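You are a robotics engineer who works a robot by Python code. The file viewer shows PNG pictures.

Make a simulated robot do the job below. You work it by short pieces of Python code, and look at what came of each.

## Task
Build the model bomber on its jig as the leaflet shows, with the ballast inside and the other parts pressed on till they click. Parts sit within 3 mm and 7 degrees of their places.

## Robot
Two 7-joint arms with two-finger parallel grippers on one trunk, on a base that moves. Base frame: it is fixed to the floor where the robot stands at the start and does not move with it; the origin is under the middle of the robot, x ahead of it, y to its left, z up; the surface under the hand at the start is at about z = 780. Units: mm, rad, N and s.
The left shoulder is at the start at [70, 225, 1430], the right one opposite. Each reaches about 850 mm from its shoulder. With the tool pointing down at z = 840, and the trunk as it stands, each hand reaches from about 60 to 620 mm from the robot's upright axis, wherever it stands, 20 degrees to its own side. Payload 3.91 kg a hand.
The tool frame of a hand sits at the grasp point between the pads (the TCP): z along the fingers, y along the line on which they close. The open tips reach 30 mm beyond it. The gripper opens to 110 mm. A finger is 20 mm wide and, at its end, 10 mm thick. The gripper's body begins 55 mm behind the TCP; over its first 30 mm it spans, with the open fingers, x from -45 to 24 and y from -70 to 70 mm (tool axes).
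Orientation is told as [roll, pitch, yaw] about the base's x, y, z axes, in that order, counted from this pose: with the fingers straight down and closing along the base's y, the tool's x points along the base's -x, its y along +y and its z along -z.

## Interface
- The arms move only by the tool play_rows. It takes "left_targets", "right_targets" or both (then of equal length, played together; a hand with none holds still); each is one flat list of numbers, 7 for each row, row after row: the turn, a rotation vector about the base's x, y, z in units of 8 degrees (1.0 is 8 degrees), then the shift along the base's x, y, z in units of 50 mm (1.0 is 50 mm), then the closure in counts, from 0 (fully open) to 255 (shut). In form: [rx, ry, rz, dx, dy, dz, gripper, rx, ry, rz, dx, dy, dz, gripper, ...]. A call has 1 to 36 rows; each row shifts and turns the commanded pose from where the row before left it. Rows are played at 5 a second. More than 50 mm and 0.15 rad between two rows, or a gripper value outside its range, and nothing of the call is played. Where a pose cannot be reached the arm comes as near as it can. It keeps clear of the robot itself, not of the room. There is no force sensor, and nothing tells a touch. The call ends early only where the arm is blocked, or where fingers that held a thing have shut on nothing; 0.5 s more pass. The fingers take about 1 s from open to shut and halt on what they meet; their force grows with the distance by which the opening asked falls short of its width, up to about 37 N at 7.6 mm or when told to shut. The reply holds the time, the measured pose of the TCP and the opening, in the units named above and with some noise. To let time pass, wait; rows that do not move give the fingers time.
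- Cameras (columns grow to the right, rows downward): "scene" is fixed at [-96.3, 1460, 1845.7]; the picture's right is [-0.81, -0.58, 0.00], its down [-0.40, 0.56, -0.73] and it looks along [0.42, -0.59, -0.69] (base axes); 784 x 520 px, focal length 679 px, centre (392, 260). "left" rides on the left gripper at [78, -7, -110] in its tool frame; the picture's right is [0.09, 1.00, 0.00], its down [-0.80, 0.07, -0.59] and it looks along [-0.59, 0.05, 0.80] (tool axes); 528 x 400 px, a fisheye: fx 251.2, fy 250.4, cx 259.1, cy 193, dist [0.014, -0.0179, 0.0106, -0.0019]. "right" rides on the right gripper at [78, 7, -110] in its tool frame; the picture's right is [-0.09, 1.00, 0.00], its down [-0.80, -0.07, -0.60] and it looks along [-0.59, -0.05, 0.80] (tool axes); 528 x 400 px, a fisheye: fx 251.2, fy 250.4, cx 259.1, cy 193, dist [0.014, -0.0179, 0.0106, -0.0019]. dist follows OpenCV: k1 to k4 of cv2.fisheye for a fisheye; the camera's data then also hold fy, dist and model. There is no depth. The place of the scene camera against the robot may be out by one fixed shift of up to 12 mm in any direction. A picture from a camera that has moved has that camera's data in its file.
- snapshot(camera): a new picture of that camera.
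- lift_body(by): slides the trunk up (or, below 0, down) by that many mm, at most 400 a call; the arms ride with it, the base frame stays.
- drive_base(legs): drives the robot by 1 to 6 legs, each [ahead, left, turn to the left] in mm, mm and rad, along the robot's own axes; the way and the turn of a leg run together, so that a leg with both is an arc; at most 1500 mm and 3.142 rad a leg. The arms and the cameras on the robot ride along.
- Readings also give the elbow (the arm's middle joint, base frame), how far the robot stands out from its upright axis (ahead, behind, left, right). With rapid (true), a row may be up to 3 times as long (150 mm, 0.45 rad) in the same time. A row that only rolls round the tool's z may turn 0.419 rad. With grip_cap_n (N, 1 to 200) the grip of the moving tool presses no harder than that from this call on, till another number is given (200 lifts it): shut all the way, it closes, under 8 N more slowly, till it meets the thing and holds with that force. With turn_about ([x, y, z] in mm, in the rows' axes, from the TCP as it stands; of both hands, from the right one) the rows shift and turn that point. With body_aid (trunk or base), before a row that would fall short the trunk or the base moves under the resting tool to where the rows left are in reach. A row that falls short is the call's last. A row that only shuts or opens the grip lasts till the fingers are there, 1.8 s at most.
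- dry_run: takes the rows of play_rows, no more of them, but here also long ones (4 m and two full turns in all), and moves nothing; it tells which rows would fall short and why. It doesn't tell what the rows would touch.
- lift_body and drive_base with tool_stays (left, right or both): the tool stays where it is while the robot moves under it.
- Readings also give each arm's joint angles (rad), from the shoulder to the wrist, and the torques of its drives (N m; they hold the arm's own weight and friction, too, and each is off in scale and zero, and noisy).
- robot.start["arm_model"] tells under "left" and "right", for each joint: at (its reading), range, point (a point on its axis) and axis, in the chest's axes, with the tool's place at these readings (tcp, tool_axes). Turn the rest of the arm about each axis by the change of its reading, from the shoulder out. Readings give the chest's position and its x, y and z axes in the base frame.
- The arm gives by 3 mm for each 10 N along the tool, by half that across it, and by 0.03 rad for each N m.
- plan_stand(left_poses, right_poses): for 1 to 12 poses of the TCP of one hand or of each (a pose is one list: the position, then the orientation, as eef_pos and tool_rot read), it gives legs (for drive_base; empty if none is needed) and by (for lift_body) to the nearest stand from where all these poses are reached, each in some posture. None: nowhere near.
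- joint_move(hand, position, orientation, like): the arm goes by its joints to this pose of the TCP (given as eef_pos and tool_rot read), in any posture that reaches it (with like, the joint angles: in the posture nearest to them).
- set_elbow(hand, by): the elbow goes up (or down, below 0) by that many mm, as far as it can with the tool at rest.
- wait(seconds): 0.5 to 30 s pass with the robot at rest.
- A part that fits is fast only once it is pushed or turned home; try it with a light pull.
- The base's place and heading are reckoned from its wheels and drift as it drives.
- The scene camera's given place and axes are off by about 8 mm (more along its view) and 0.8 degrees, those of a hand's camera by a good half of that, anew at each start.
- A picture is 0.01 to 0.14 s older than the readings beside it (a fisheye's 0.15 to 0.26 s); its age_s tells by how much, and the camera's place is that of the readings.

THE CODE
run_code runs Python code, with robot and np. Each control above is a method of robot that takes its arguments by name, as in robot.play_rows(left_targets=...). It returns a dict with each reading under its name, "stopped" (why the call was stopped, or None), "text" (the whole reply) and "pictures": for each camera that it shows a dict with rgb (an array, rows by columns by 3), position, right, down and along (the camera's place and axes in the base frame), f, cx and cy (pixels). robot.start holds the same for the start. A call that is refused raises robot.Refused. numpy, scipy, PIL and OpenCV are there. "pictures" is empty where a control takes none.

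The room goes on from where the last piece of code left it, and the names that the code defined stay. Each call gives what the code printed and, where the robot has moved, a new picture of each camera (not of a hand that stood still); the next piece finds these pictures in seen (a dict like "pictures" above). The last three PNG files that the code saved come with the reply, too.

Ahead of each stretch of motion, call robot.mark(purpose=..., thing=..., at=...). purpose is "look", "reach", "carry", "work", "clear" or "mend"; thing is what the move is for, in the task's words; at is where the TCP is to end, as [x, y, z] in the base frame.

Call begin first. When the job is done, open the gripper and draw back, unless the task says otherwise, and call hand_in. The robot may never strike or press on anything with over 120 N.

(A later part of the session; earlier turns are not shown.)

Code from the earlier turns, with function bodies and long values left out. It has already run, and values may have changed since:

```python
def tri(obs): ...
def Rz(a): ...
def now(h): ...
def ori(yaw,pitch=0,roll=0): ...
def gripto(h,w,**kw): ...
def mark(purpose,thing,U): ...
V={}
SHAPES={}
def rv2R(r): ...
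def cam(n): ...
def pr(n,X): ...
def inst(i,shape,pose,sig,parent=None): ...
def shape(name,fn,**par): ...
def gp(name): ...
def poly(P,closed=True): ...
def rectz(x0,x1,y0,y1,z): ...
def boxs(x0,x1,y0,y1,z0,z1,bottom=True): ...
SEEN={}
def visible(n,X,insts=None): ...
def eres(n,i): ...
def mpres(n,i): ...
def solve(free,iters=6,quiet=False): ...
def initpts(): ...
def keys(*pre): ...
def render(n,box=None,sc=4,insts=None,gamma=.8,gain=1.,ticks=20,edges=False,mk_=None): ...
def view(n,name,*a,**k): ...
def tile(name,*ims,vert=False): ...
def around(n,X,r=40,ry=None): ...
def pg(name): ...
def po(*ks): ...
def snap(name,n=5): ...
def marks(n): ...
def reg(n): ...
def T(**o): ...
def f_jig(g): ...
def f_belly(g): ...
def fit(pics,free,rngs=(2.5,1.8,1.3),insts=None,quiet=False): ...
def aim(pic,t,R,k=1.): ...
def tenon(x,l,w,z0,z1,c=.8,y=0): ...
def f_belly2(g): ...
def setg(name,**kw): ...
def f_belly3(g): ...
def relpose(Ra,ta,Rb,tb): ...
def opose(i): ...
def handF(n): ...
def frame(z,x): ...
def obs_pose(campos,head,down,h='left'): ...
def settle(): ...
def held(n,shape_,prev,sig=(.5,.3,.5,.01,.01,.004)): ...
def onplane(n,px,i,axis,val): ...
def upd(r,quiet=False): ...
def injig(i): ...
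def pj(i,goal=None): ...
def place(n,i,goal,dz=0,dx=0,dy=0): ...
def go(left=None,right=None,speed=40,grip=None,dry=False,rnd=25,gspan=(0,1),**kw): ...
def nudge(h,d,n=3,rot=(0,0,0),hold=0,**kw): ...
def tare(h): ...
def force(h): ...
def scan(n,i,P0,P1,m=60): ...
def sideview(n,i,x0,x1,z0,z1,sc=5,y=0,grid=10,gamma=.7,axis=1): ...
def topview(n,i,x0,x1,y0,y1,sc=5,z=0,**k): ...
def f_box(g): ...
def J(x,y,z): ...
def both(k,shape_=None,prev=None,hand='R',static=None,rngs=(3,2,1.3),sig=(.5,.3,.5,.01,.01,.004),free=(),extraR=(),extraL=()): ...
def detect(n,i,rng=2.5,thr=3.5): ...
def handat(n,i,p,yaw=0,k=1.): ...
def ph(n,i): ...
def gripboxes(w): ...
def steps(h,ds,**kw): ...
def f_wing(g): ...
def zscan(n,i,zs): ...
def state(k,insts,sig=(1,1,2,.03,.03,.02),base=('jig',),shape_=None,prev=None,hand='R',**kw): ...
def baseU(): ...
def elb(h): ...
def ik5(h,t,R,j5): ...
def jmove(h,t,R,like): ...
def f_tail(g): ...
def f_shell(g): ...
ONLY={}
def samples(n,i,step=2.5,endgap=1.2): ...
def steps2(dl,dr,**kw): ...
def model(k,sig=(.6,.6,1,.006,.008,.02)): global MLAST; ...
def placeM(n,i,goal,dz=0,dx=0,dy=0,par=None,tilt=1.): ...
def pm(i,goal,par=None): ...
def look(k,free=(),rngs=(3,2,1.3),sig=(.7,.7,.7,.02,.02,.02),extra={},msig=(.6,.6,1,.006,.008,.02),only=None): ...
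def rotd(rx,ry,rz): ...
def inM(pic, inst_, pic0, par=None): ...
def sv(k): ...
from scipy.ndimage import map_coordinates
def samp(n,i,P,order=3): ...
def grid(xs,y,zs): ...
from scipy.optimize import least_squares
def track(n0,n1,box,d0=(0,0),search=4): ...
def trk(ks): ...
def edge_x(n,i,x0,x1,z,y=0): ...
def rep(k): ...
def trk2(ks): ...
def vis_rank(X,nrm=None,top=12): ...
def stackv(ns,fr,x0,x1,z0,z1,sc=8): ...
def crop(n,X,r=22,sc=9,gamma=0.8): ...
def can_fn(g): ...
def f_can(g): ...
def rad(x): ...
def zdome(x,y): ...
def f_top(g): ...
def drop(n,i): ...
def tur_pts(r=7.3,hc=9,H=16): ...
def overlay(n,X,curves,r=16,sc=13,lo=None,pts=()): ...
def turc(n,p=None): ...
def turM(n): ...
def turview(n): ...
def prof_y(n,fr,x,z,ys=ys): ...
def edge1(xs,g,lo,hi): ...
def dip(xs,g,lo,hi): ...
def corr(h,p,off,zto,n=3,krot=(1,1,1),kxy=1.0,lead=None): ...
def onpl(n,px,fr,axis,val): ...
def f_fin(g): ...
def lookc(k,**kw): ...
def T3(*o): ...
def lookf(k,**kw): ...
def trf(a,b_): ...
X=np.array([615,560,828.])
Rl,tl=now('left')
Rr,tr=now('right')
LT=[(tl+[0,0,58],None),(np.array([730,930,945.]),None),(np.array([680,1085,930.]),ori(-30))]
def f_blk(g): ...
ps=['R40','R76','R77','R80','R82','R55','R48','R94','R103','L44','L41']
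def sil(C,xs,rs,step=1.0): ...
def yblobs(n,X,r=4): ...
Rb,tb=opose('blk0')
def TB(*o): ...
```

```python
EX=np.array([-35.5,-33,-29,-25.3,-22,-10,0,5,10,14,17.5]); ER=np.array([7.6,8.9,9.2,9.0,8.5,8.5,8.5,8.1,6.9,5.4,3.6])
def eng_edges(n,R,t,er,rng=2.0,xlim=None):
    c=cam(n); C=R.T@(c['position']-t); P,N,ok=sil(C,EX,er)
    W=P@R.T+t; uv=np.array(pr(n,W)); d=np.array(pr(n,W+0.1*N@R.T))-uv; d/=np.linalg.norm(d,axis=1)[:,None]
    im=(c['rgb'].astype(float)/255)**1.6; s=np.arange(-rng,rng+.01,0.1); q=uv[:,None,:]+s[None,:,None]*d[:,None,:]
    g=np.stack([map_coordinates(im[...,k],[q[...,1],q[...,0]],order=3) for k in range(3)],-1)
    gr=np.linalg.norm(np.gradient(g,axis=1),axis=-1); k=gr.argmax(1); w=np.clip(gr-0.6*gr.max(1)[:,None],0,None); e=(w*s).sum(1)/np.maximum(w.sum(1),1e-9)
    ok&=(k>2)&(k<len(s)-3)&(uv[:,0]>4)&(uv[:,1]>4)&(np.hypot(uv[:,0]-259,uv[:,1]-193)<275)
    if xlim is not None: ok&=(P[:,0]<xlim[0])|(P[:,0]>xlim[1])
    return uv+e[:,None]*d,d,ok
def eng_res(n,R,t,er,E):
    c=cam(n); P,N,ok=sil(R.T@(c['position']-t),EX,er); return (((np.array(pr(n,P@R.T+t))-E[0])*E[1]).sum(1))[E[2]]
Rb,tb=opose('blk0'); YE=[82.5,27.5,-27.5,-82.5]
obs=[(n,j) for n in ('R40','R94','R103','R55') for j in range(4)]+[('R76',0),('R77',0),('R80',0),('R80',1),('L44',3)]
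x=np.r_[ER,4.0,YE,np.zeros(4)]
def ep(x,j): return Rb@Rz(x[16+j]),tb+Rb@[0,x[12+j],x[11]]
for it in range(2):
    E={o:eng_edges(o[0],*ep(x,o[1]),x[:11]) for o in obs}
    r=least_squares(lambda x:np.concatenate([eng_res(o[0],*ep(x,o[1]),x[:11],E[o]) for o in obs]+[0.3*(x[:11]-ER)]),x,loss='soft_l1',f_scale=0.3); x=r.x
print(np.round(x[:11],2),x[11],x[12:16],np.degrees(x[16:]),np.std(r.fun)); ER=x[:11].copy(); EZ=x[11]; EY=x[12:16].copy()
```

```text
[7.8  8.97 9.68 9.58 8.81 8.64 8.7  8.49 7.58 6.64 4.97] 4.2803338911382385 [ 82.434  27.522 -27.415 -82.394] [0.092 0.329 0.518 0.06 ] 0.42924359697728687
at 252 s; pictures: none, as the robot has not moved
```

```python
wr=handat('R103','blk0',(-6.5,EY[0]+0.1,35.7),0)
Rl,tl=now('left')
LT=[(tl+[0,0,62],None),(np.array([730,930,948.]),None),(np.array([680,1085,930.]),ori(-30))]
mark('reach','engine',wr[0])
go(left=LT,right=[wr],speed=26,grip={'left':60,'right':27},gspan=(0.3,1),rnd=15)
settle()
def lookb(k,j):
    n='R%d'%k; snap(n); V['c:'+n]=V['c:'+LB].copy(); SEEN[n]=['blk0']
    fit([n],['c:'+n],rngs=(5,3,2,1.3),insts=['blk0'],quiet=True); po('c:'+n)
    p=relpose(*opose('blk0'),*handF(n)); p[1]-=EY[j]; print('hand at engine',np.round(p[:3],2),np.round(np.degrees(p[3:]),2)); return p
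LB='R103'; p=lookb(104,0); LB='R104'
view('R104','a.png',(20,70,340,240),3.8)
```

```text
left U pos [ 679.87 1084.77  930.58] rpy [ -0.31  -0.24 -30.04] w 60.2 q [0.04, -0.012, 0.627, 1.555, -1.201, -1.597, 0.065] tau [8.36, 3.47, 1.05, 7.32, 0.16, -0.18, -0.05]
right U pos [524.53 343.32 832.43] rpy [-0.02  0.2   0.1 ] w 27.1 q [-0.428, 0.017, 0.564, 1.616, -0.661, -1.178, 0.093] tau [1.5, 3.44, 2.19, 7.96, -0.04, -0.05, 0.01]
c:R104 [ 2.47  0.78  1.05 -0.   -0.05 -0.01] sd [0.32 0.2  0.6  0.19 0.21 0.12]
hand at engine [-6.32  0.4  35.37] [-0.05  0.15  0.17]
at 257 s; pictures: scene, right, left, a.png
```

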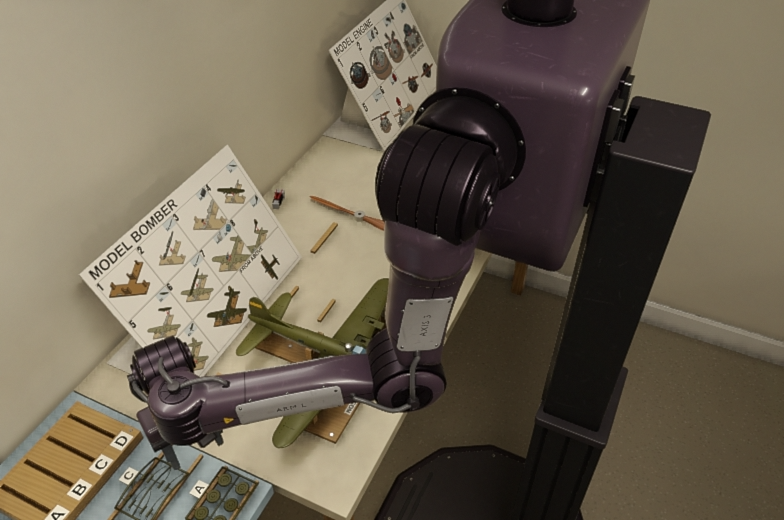

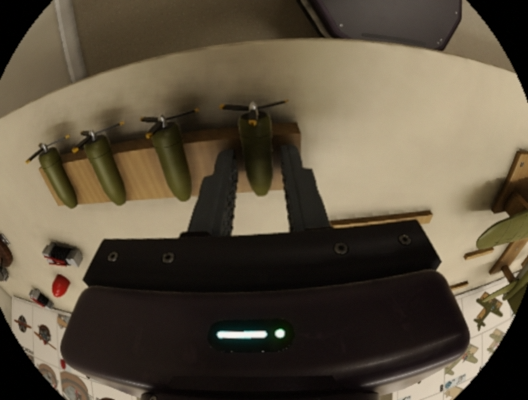

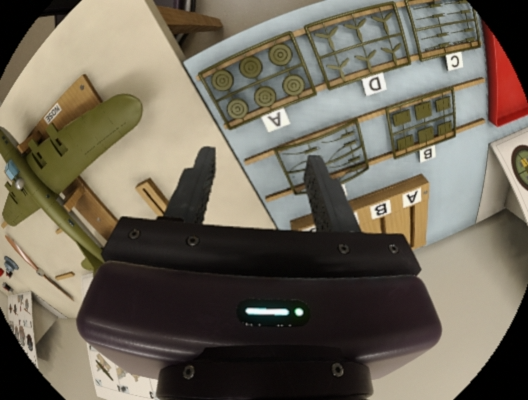

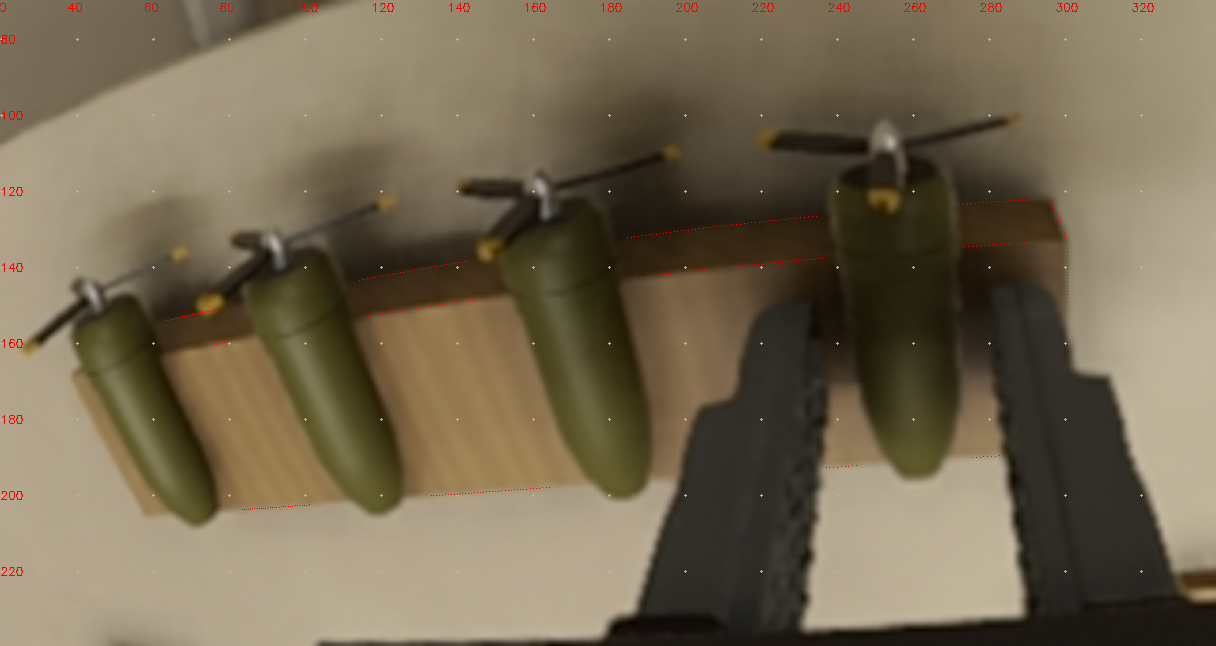

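```python
steps('right',[(0,-0.25,0.7)])
gripto('right',0,grip_cap_n=22); settle()
p=lookb(105,0); PG=p.copy()
def prop(n,fr,ph0=0):
    # the three yellow tips on the propeller's plane, in the engine frame
    R,t=fr; o=[]
    for a in np.radians(ph0+np.array([90,210,330])):
        px=yblobs(n,t+R@[-39.8,22.2*np.cos(a),EZ+22.2*np.sin(a)]); o.append(px)
    return np.array(o)
fr=(Rb,tb+Rb@[0,EY[0],0]); print(prop('R104',fr),prop('R105',fr))
def engH(n,p0,xlim=(-19,7)):
    Rh,th=handF(n); x=np.array([p0[1],p0[5]])
    def f(x):
        R=Rh@rv2R(np.r_[p0[3:5],x[1]]); return R,th+Rh@np.r_[p0[0],x[0],p0[2]]+R@[0,0,EZ]
    for it in range(2):
        E=eng_edges(n,*f(x),ER,xlim=xlim); r=least_squares(lambda x:eng_res(n,*f(x),ER,E),x,loss='soft_l1',f_scale=0.3); x=r.x
    print('engine in hand y %.2f yaw %.2f rms %.2f n %d'%(x[0],np.degrees(x[1]),np.std(r.fun),len(r.fun))); return x
ENG=relpose(*handF('R105'),*fr); print(ENG); engH('R105',ENG)
R,t=now('right'); mark('carry','engine',[578,676,864])
steps('right',[(0,0,3),(0,0,6),(0,0,12),(0,8,16),(2,16,14)])
settle(); LB='R103'; lookb(106,0); engH('R106',ENG)
Rh,th=handF('R106'); print(prop('R106',(Rh@rv2R(ENG[3:]),th+Rh@ENG[:3])))
tile('a.png',topview('R106','blk0',-25,25,62,112,sc=14,z=0,grid=5),render('R106',(200,85,320,210),5.6,insts=[]))
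```

```text
right U pos [524.26 342.97 832.93] rpy [-0.02  0.2   0.1 ] w 27.1 q [-0.428, 0.016, 0.567, 1.618, -0.665, -1.18, 0.093] tau [2.32, 3.09, 2.45, 8.25, -0.15, -0.13, 0.01]
force by hand [-1.8 -5.6  0.4]
right U pos [525.13 342.41 832.31] rpy [0.02 0.21 0.13] w 16.8 q [-0.426, 0.016, 0.569, 1.616, -0.667, -1.182, 0.093] tau [2.18, 3.39, 2.7, 7.9, -0.01, -0.06, 0.0]
c:R105 [ 1.44  1.1   1.41 -0.04 -0.04 -0.03] sd [0.33 0.22 0.71 0.2  0.21 0.11]
hand at engine [-6.66 -0.31 35.62] [-0.04  0.17  0.17]
[[252.013 122.912]
 [221.742 106.474]
 [285.164 101.061]] [[251.25  122.842]
 [221.976 106.618]
 [284.926 101.068]]
[  6.765   0.31  -35.602   0.001  -0.003  -0.003]
engine in hand y 0.11 yaw 0.49 rms 0.46 n 50
right U pos [527.36 367.73 884.02] rpy [-0.04  0.28  0.16] w 16.8 q [-0.433, -0.12, 0.635, 1.827, -0.787, -1.342, 0.131] tau [2.2, 1.82, 1.75, 8.2, -0.15, -0.08, -0.04]
force by hand [-0.8 -5.6 -2.7]
c:R106 [ 1.78  0.78  1.33 -0.04 -0.06  0.05] sd [0.41 0.35 0.62 0.17 0.2  0.1 ]
hand at engine [-4.06 24.93 87.16] [-0.1   0.2   0.29]
engine in hand y 0.01 yaw 0.36 rms 0.37 n 54
[[250.675 122.638]
 [220.871 107.701]
 [283.912 101.17 ]]
at 262 s; pictures: scene, right, a.png
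```

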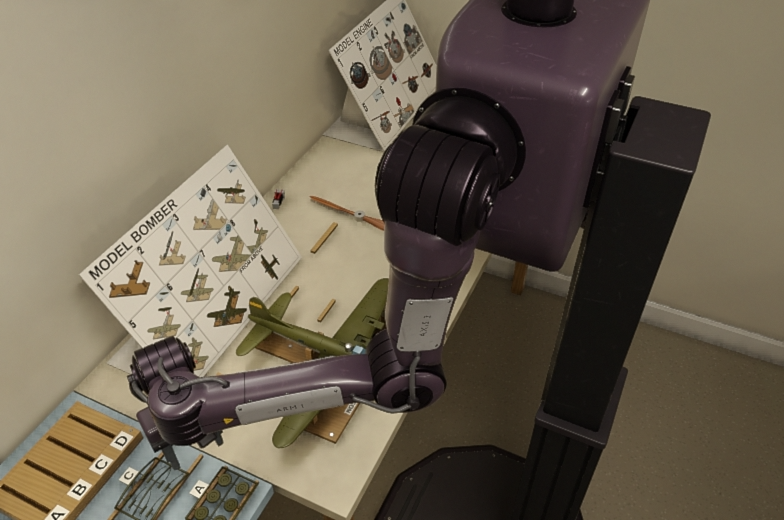

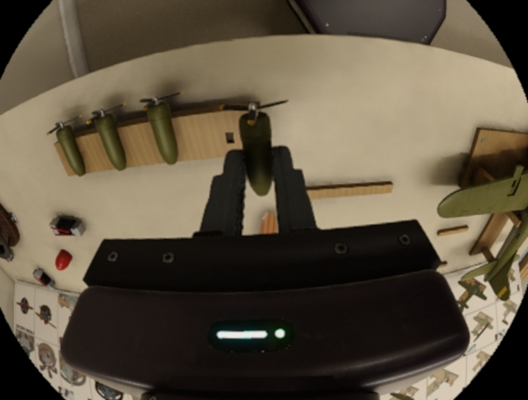

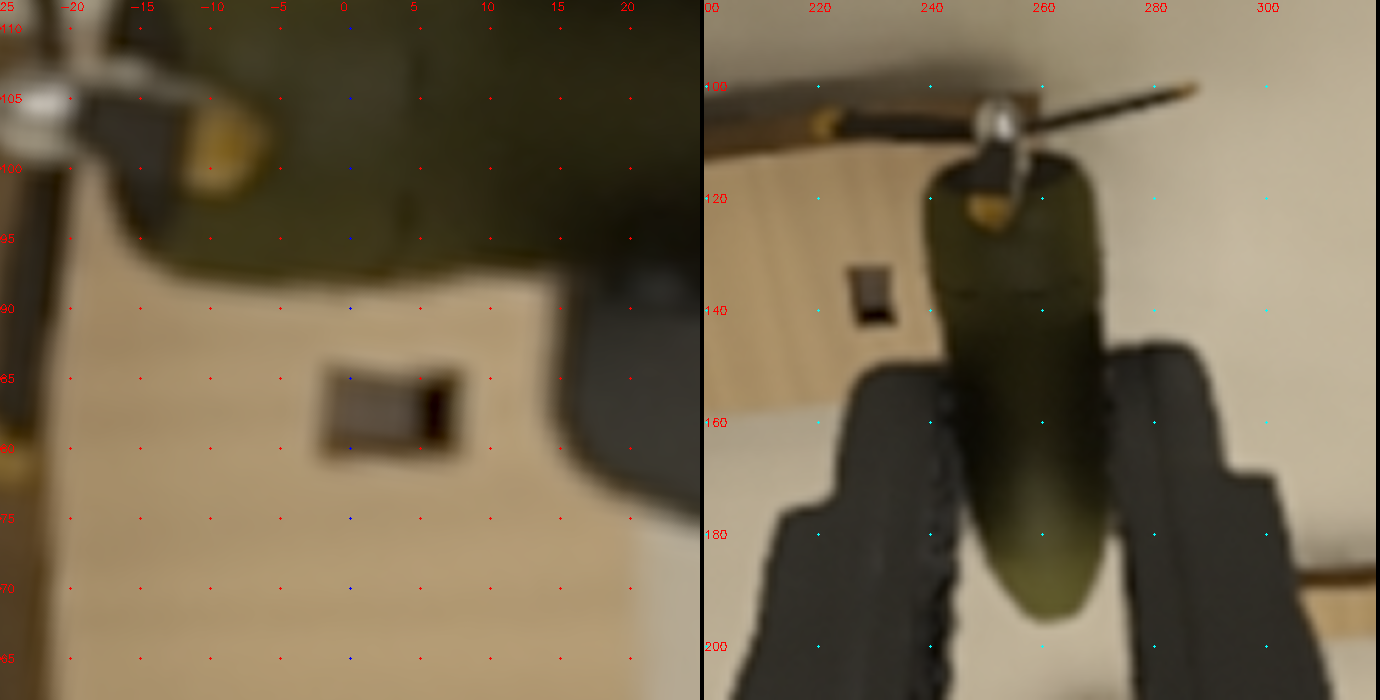

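```python
def f_eng(g):
    S=list(rectz(-5,5,-3,3,0))
    return S,[(-40,17,-10.3,10.3,-1,13.5),(-47,-41,-25,25,-20,29)]
shape('eng',f_eng,a=(0,1)); ONLY[('*','eng')]=set()
gw=gp('wing'); SITES={'RO':[gw.e2x,-gw.e2y,gw.ez,0,0,0],'RI':[gw.e1x,-gw.e1y,gw.ez,0,0,0],'LI':[gw.e1x,gw.e1y,gw.ez,0,0,0],'LO':[gw.e2x,gw.e2y,gw.ez,0,0,0]}
PEG=np.array([9.77,0.05,-35.6,0,-0.003,np.radians(0.2)])
inst('eng106','eng',PEG,[.1]*3+[.001]*3,'t:R106')
V['o:M103'][:]=[-19.5,0.2,47.6,0,0,0.003]; MLAST='M103'
w=placeM('R106','eng106',SITES['RO'],dz=15,par='wingM103'); print(w[0])
mark('carry','engine',w[0]-[0,0,15])
Rr,tr=now('right')
go(right=[(np.array([545,480,905.]),None),(w[0]+[0,-5,22],w[1]),w],speed=30)
settle()
def looke(k,site,msig=(.6,.6,.6,.006,.006,.012)):
    n='R%d'%k; snap(n); snap('L%d'%k); o=model(k,msig); i='eng%d'%k
    inst(i,'eng',PEG,[.1]*3+[.001]*3,'t:'+n)
    SEEN[n]=['jig']+[j for j in o if j!='jig']+[i]; SEEN['L%d'%k]=[]
    V['c:'+n]=CR.copy()
    fit([n],['c:'+n],rngs=(5,3),quiet=True); fit([n],['c:'+n,'o:M%d'%k],rngs=(3,2,1.3),quiet=True)
    CR[:]=V['c:'+n]; po('c:'+n); pj('M%d'%k)
    view(n,'a.png',(130,80,400,235),4.5,gamma=0.7)
    return pm(i,SITES[site],par='wingM%d'%k)
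CR=V['c:R106'].copy()
p=looke(107,'RO'); print(SEEN['R107'],MLAST)
```

```text
[575.763 674.769 877.117]
right U pos [575.45 674.17 875.37] rpy [-0.    0.17  0.13] w 16.8 q [-0.234, 0.201, -0.613, 1.717, -0.161, -1.408, 0.784] tau [4.14, -2.07, 0.81, 9.11, -0.11, 0.04, -0.05]
c:R107 [-0.08 -0.09  1.48 -0.13 -0.27 -0.25] sd [0.19 0.11 0.18 0.06 0.13 0.07]
M107 in jig [-19.12   0.31  46.87] deg [-0.11  0.48 -0.46]
eng107 minus goal [-1.53 -2.4  13.52] deg [-0.05 -0.74  0.15]
['jig', 'M107', 'wingM107', 'tailM107', 'topM107', 'eng107'] M107
at 266 s; pictures: scene, right, a.png
```

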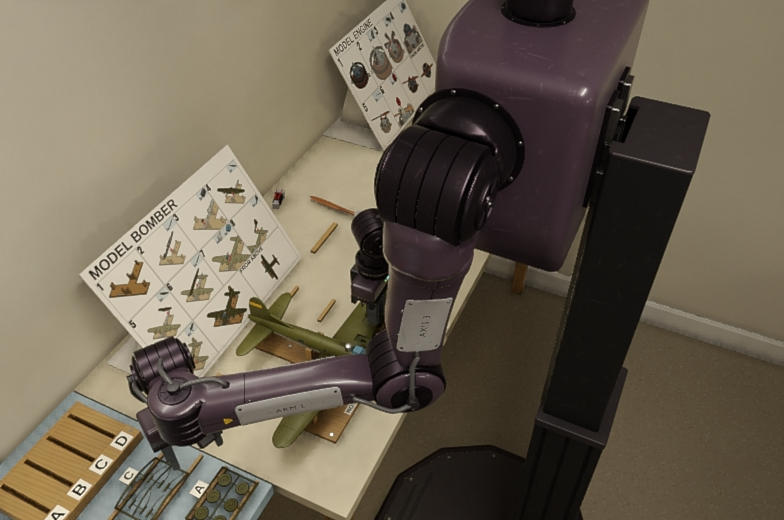

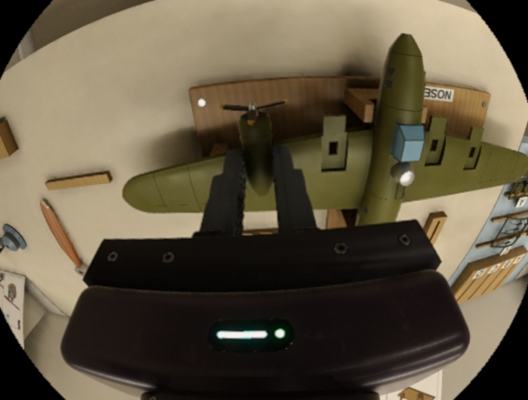

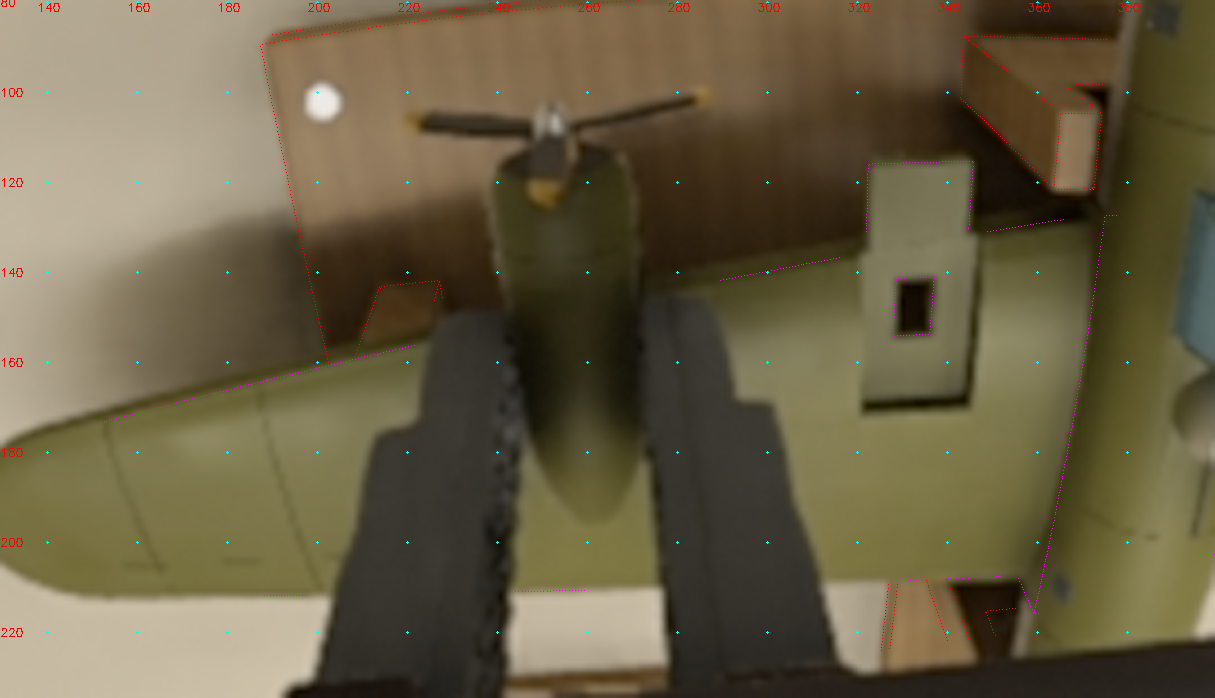

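```python
Sg,Bx=SHAPES['wing'][0](gp('wing'))
keep=set(i for i,s in enumerate(Sg) if max(abs(s[0][1]),abs(s[1][1]))>22); print(len(Sg),len(keep)); ONLY[('*','wing')]=keep
_ft=f_top; DONE=[]
def f_top2(g):
    S,B=_ft(g); B=B+[(-89,-47,-10,10,0,28),(-100,50,-17.5,17.5,-3,10),(64,160,-2,2,0,64)]
    for s in DONE:
        x,y,z=SITES[s][:3]; x-=40.05+y*0.0087; z-=0.3
        B+=[(x-40,x+17,y-10.3,y+10.3,z-1,z+13.5),(x-47,x-41,y-25,y+25,z-20,z+29)]
    return S,B
SHAPES['top']=(f_top2,SHAPES['top'][1])
fit(['R107'],['c:R107','o:M107'],quiet=True); pj('M107'); p=pm('eng107',SITES['RO'],par='wingM107')
corr('right',p,PEG[:3],7.8,n=4,krot=(.5,.5,.5),kxy=0.93,lead=2)
tare('right'); p=looke(108,'RO')
```

```text
48 36
M107 in jig [-19.12   0.55  47.09] deg [-0.17  0.33 -0.48]
eng107 minus goal [-1.48 -2.61 13.53] deg [-0.02 -0.51  0.14]
corr [ 1.54  2.43 -5.69] [ 0.01  0.26 -0.07]
right U pos [575.72 676.63 871.1 ] rpy [-0.11  0.23  0.13] w 16.8 q [-0.222, 0.195, -0.621, 1.695, -0.155, -1.4, 0.785] tau [4.91, -3.09, 0.71, 8.48, -0.05, 0.02, 0.0]
force by hand [ 1.1 -1.2 -2.9]
c:R108 [ 1.63 -0.27  1.61 -0.11 -0.22 -0.32] sd [0.18 0.1  0.18 0.06 0.13 0.06]
M108 in jig [-19.     0.65  46.78] deg [-0.12  0.37 -0.49]
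eng108 minus goal [ 0.57 -0.41  9.55] deg [-0.09 -0.53  0.1 ]
at 267 s; pictures: scene, right, a.png
```

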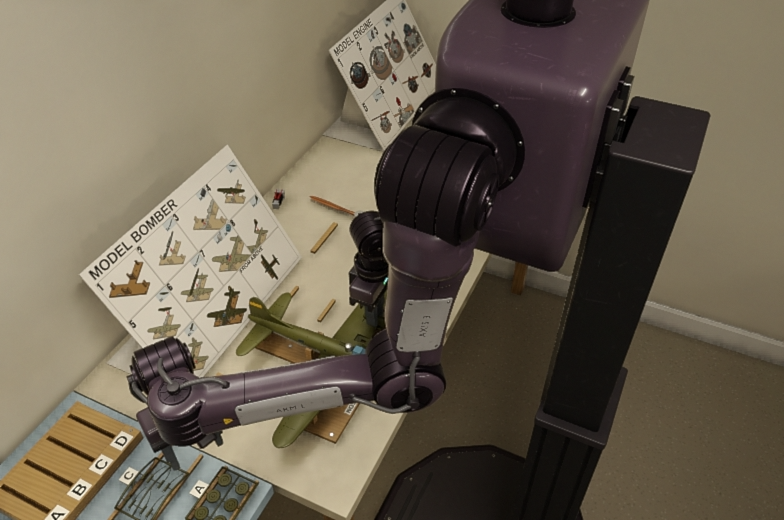

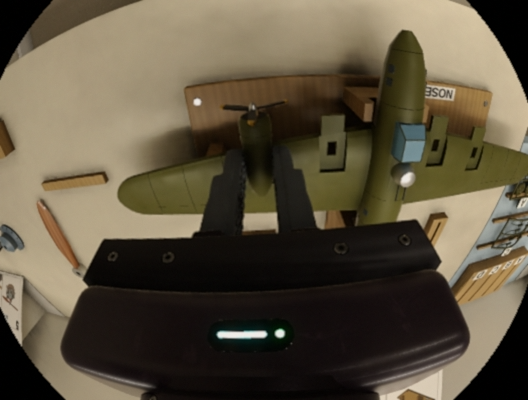

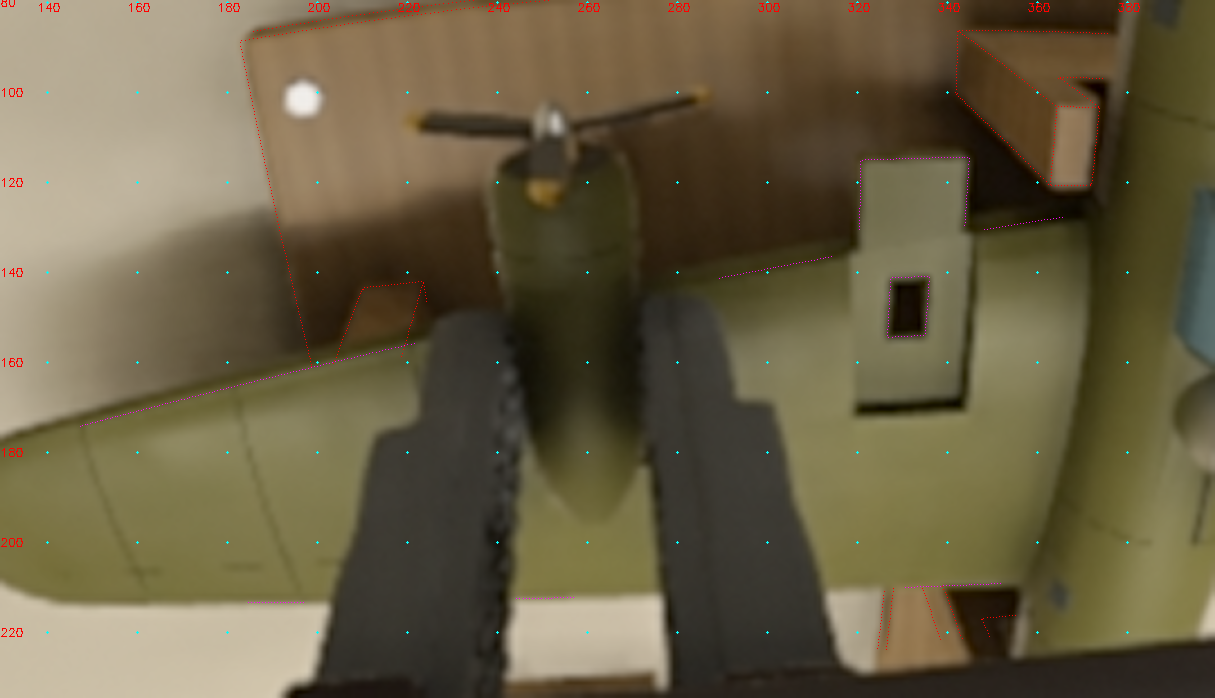

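```python
steps('right',[(-0.45,0.35,-0.8),(0,0,-1.2),(0,0,-1.2),(0,0,-1.2),(0,0,-1.2)])
settle(); force('right'); p=looke(109,'RO')
def slip(a,b): print('slip',np.round(track(a,b,(243,100,261,128),(0,0),2),2))
slip('R108','R109')
```

```text
right U pos [575.73 675.79 864.88] rpy [0.07 0.16 0.2 ] w 16.8 q [-0.216, 0.194, -0.621, 1.672, -0.155, -1.382, 0.784] tau [4.33, -2.86, 0.93, 8.77, -0.13, 0.0, 0.0]
force by hand [ 0.1  0.  -0.1]
force by hand [ 0.2 -0.3 -0.1]
c:R109 [ 2.26 -0.24  1.44 -0.25 -0.2  -0.32] sd [0.17 0.1  0.16 0.05 0.13 0.06]
M109 in jig [-19.06   0.47  47.  ] deg [-0.07  0.33  0.1 ]
eng109 minus goal [ 0.19 -0.46  3.08] deg [-0.11 -0.54 -0.43]
slip [ 0.11 -0.1   0.02]
at 269 s; pictures: scene, right, a.png
```

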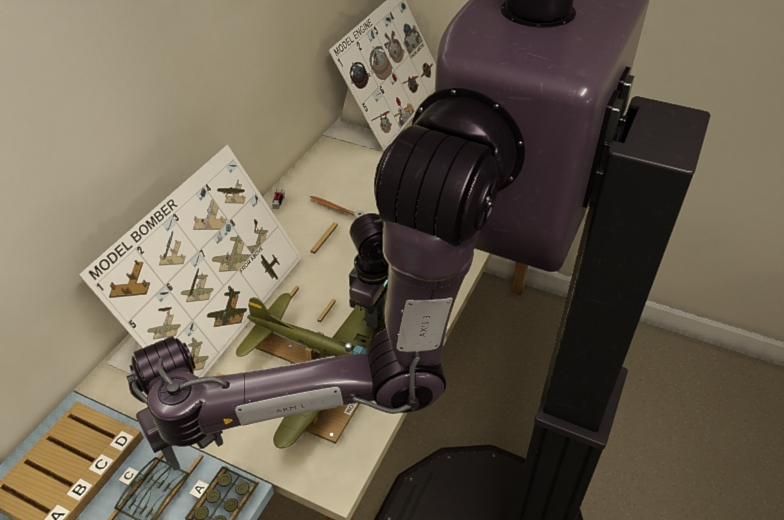

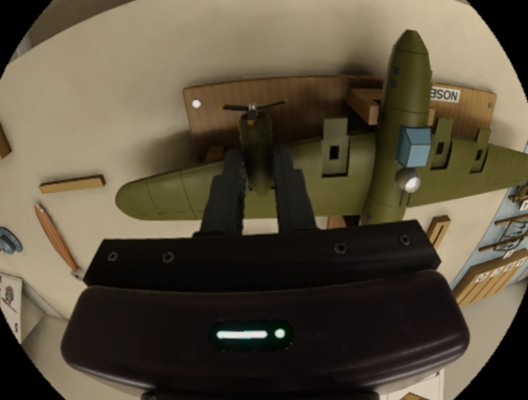

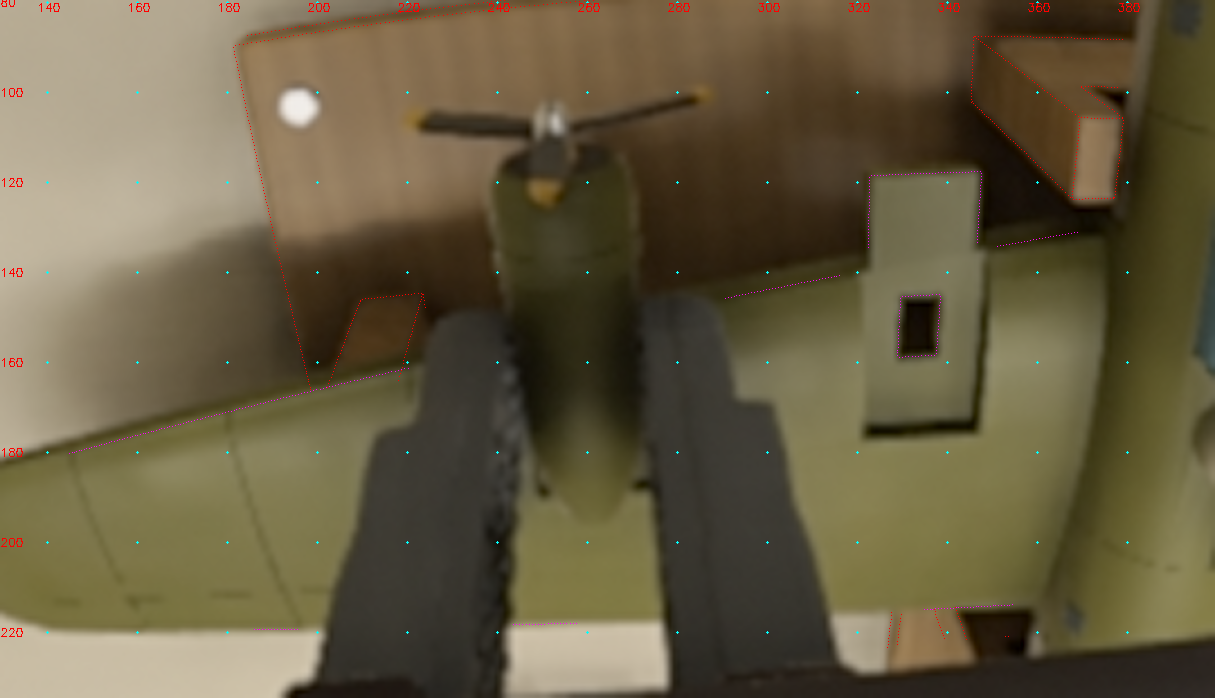

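```python
steps('right',[(0,0.2,-1.3,0,0.1,0.1),(0,0,-1.4,0,0.1,0.1)])
settle(); force('right'); p=looke(110,'RO'); slip('R108','R110')
```

```text
right U pos [576.34 676.2  863.41] rpy [0.02 0.06 0.04] w 16.8 q [-0.213, 0.197, -0.628, 1.665, -0.15, -1.374, 0.787] tau [3.56, -2.59, 0.53, 7.99, -0.17, -0.06, -0.03]
force by hand [-0.5  0.3 -2. ]
force by hand [-1.   0.1 -2. ]
c:R110 [ 1.24  0.19  0.8  -0.17 -0.18 -0.2 ] sd [0.16 0.09 0.16 0.05 0.13 0.07]
M110 in jig [-19.11   0.61  47.1 ] deg [-0.01  0.27 -0.03]
eng110 minus goal [0.05 0.15 1.13] deg [-0.16 -0.54 -0.31]
slip [ 0.2  -0.01  0.02]
at 271 s; pictures: scene, a.png
```

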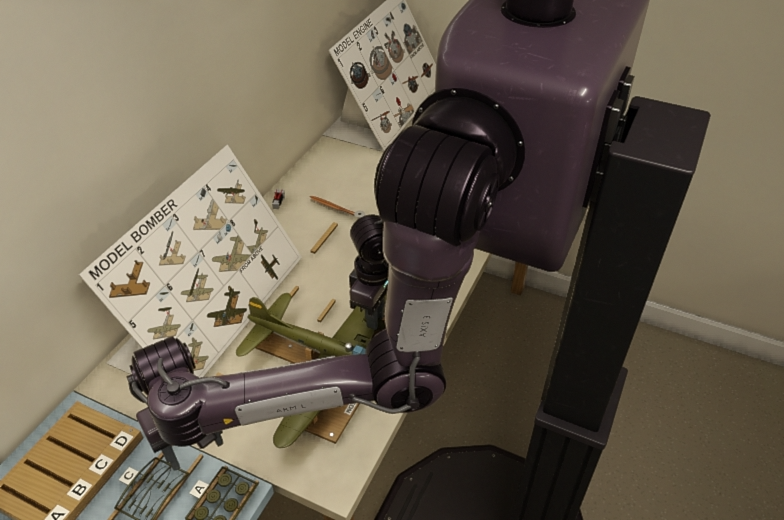

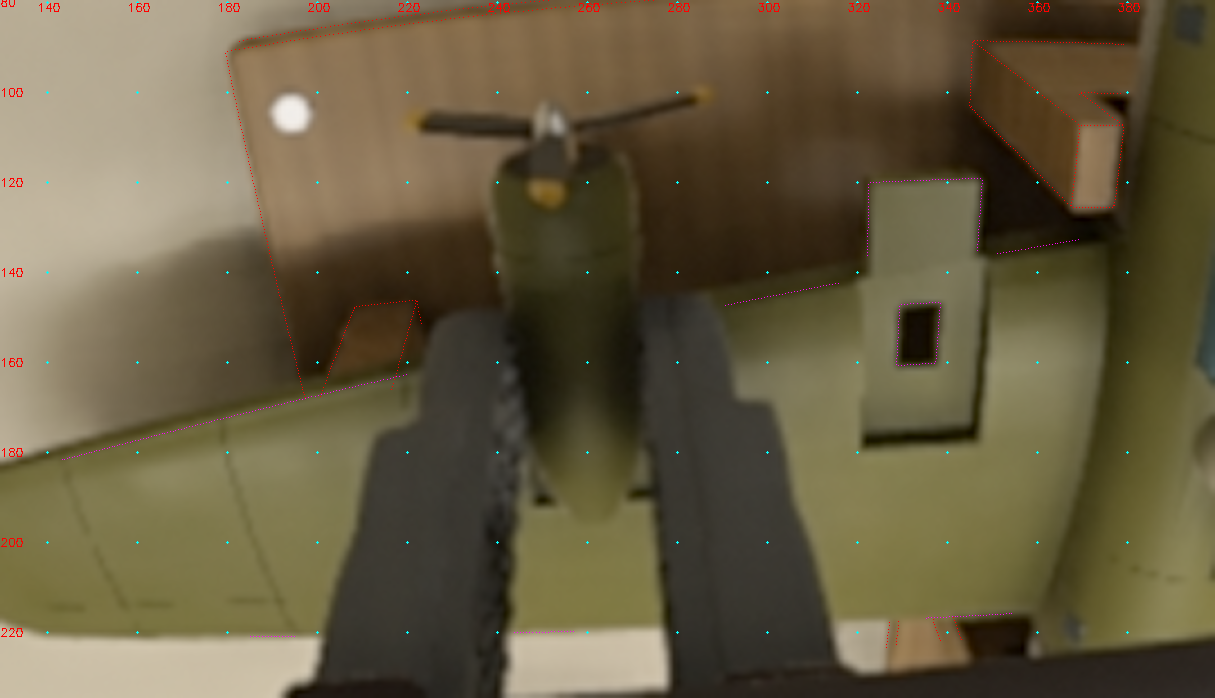

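```python
R,t=now('right'); mark('work','engine',t-[0,0,1.2])
steps('right',[(0,0,-1.6,0,0.08,0)]*4+[(0,0,0)])
settle(); force('right'); p=looke(111,'RO',msig=(.6,.6,.6,.01,.01,.012)); slip('R108','R111')
```

```text
right U pos [576.27 676.22 863.3 ] rpy [0.02 0.15 0.14] w 16.8 q [-0.211, 0.192, -0.625, 1.66, -0.152, -1.375, 0.784] tau [2.03, -1.15, -0.59, 3.47, -0.11, 0.4, 0.09]
force by hand [  1.1   2.6 -16.6]
force by hand [  1.6   2.5 -16.6]
c:R111 [ 1.24  0.29  0.78 -0.2  -0.12 -0.16] sd [0.17 0.1  0.16 0.05 0.14 0.06]
M111 in jig [-19.14   0.65  46.92] deg [-0.04  0.35 -0.02]
eng111 minus goal [0.09 0.14 0.97] deg [-0.16 -0.5  -0.18]
slip [ 0.63 -0.06  0.09]
at 272 s; pictures: scene, a.png
```

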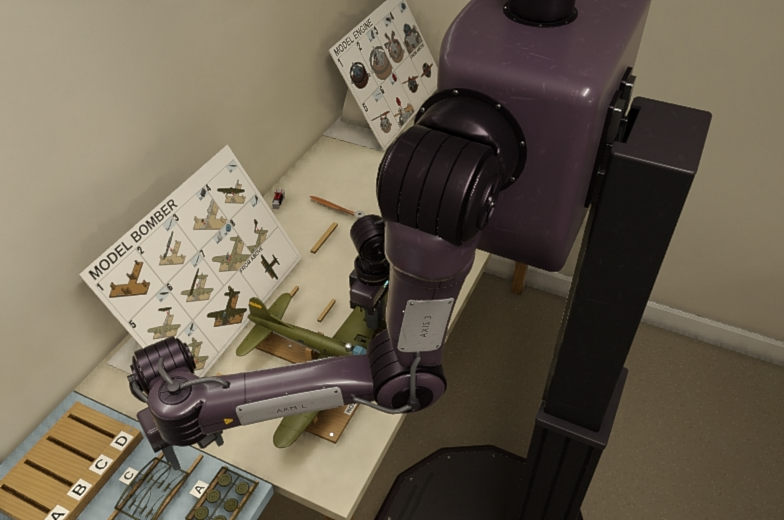

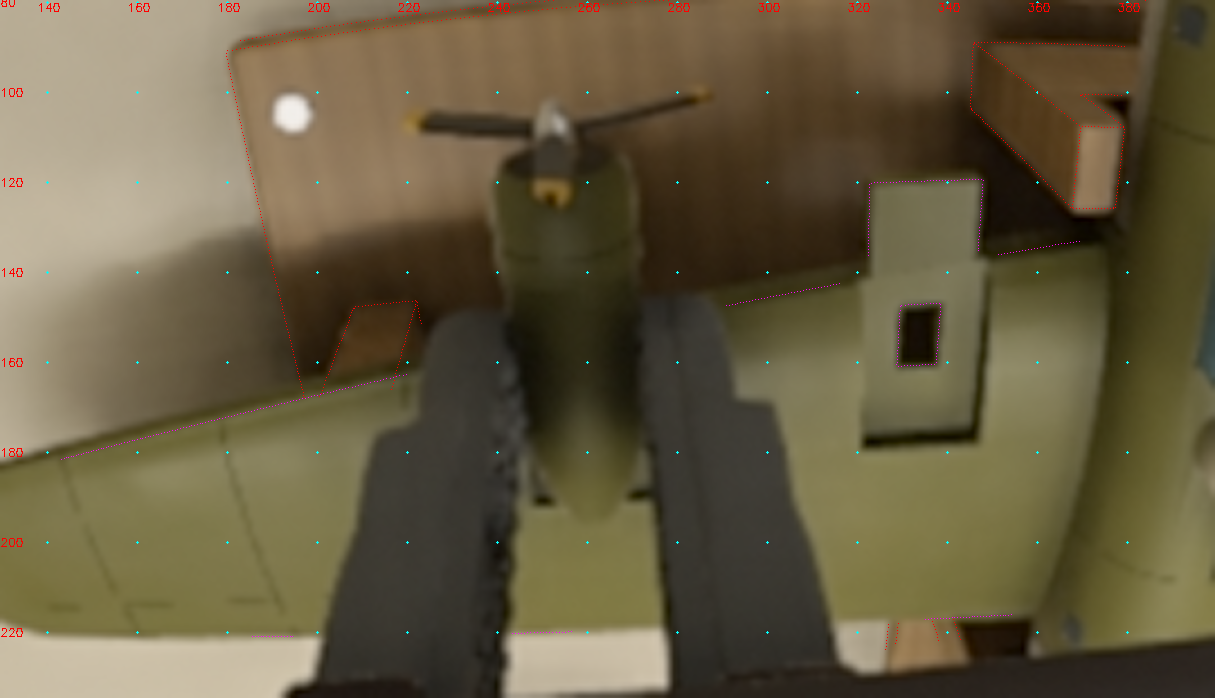

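```python
steps('right',[(0,0,3.5,0,-0.08,0)]*2+[(0,0,1.2),(0,0,1.1)])
settle(); force('right'); p=looke(112,'RO',msig=(.6,.6,2,.02,.01,.012)); slip('R108','R112')
def trw(a,b,bs):
    for nm,bx in bs: print(nm,np.round(track(a,b,bx,(0,0),3),2))
trw('R111','R112',[('tip',(110,178,150,224)),('pad',(316,140,352,184)),('screw',(176,86,206,114)),('canopy',(395,122,436,170))])
```

```text
right U pos [574.82 675.54 864.9 ] rpy [-0.23  0.62  0.07] w 16.8 q [-0.215, 0.19, -0.623, 1.672, -0.152, -1.393, 0.784] tau [4.2, -2.93, 0.53, 8.83, -0.12, -0.04, -0.03]
force by hand [-0.3  0.2  0.3]
force by hand [ 0.2  0.  -0.1]
c:R112 [ 2.09  0.99  1.76 -0.21 -0.11 -0.16] sd [0.18 0.1  0.17 0.05 0.14 0.07]
M112 in jig [-19.08   0.39  46.84] deg [-0.11  0.41 -0.47]
eng112 minus goal [-0.07 -0.08  3.43] deg [-0.32 -0.07  0.16]
slip [ 0.91 -0.14  0.06]
tip [ 1.09 -2.18  0.  ]
pad [-0.74 -1.18  0.01]
screw [1.4  0.34 0.02]
canopy [-1.87 -1.13  0.01]
at 274 s; pictures: scene, a.png
```

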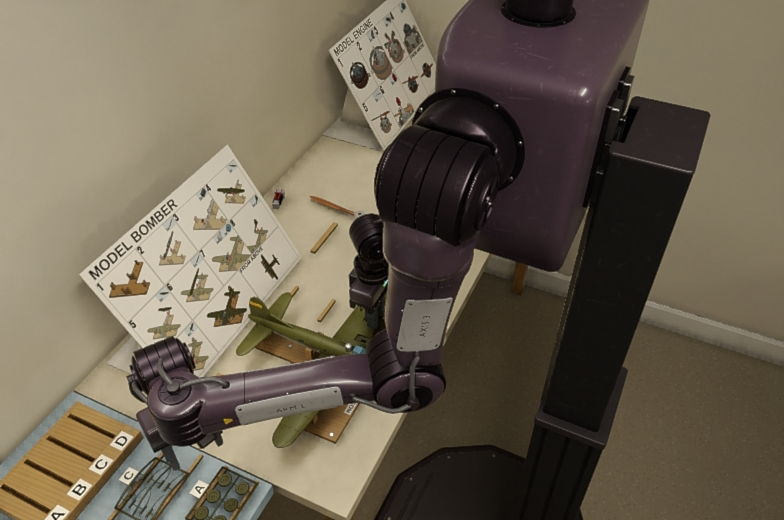

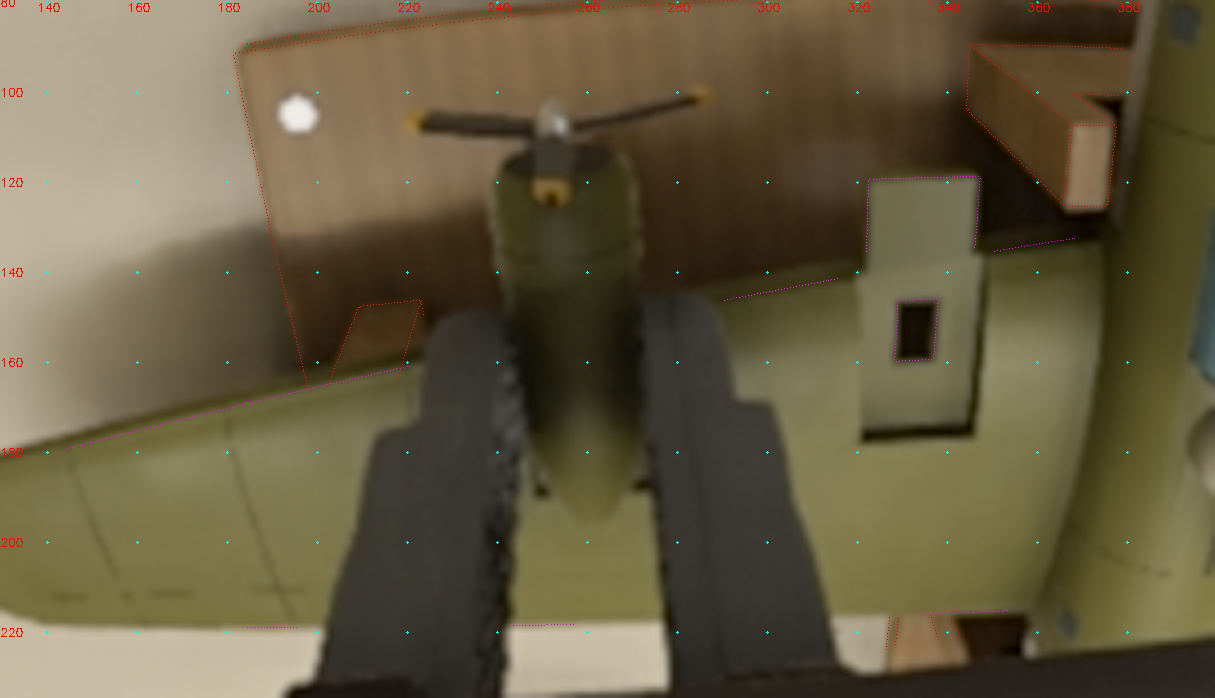

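```python
R,t=now('right'); mark('mend','engine',t-[0,0,1.5])
steps('right',[(0.2,0,-1.2,0.1,-0.1,0),(0,0,-1.1)])
gripto('right',21); settle(); p=looke(113,'RO'); slip('R108','R113')
steps('right',[(0,0,1.0),(0,0,0.9)])
gripto('right',0,grip_cap_n=22); settle(); tare('right')
p=looke(114,'RO'); slip('R108','R114')
```

```text
right U pos [575.06 678.19 864.1 ] rpy [-0.29  0.55  0.1 ] w 16.8 q [-0.213, 0.19, -0.627, 1.663, -0.15, -1.386, 0.784] tau [4.84, -2.15, 0.13, 8.59, 0.0, 0.01, 0.07]
force by hand [ 0.2  0.1 -0.7]
right U pos [575.64 676.15 864.57] rpy [0.29 0.37 0.13] w 24.2 q [-0.22, 0.187, -0.613, 1.665, -0.157, -1.375, 0.777] tau [4.23, -2.56, 0.05, 8.73, -0.05, 0.05, 0.04]
c:R113 [ 1.66  0.   -0.17 -0.17 -0.15 -0.29] sd [0.16 0.09 0.16 0.05 0.13 0.06]
M113 in jig [-18.84   0.76  47.06] deg [-0.03  0.21 -0.85]
eng113 minus goal [ 0.65 -0.85  1.12] deg [ 0.15 -0.15  0.48]
slip [ 1.35 -1.68  0.24]
right U pos [575.43 675.75 864.76] rpy [0.18 0.46 0.06] w 20.9 q [-0.222, 0.187, -0.613, 1.672, -0.157, -1.382, 0.777] tau [4.49, -2.55, 0.33, 8.77, 0.0, -0.1, 0.04]
force by hand [-0.3 -0.2  0.3]
right U pos [577.38 676.2  865.18] rpy [0.15 0.6  0.14] w 16.5 q [-0.222, 0.185, -0.611, 1.672, -0.159, -1.386, 0.777] tau [4.68, -2.9, 0.27, 8.5, -0.08, -0.09, 0.03]
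c:R114 [-0.02  0.19  1.62 -0.15 -0.17 -0.36] sd [0.17 0.1  0.17 0.05 0.13 0.06]
M114 in jig [-18.87   0.2   46.86] deg [-0.03  0.26 -0.79]
eng114 minus goal [ 0.74 -0.18  3.76] deg [ 0.04 -0.02  0.37]
slip [ 0.12 -3.1   0.23]
at 278 s; pictures: scene, a.png
```

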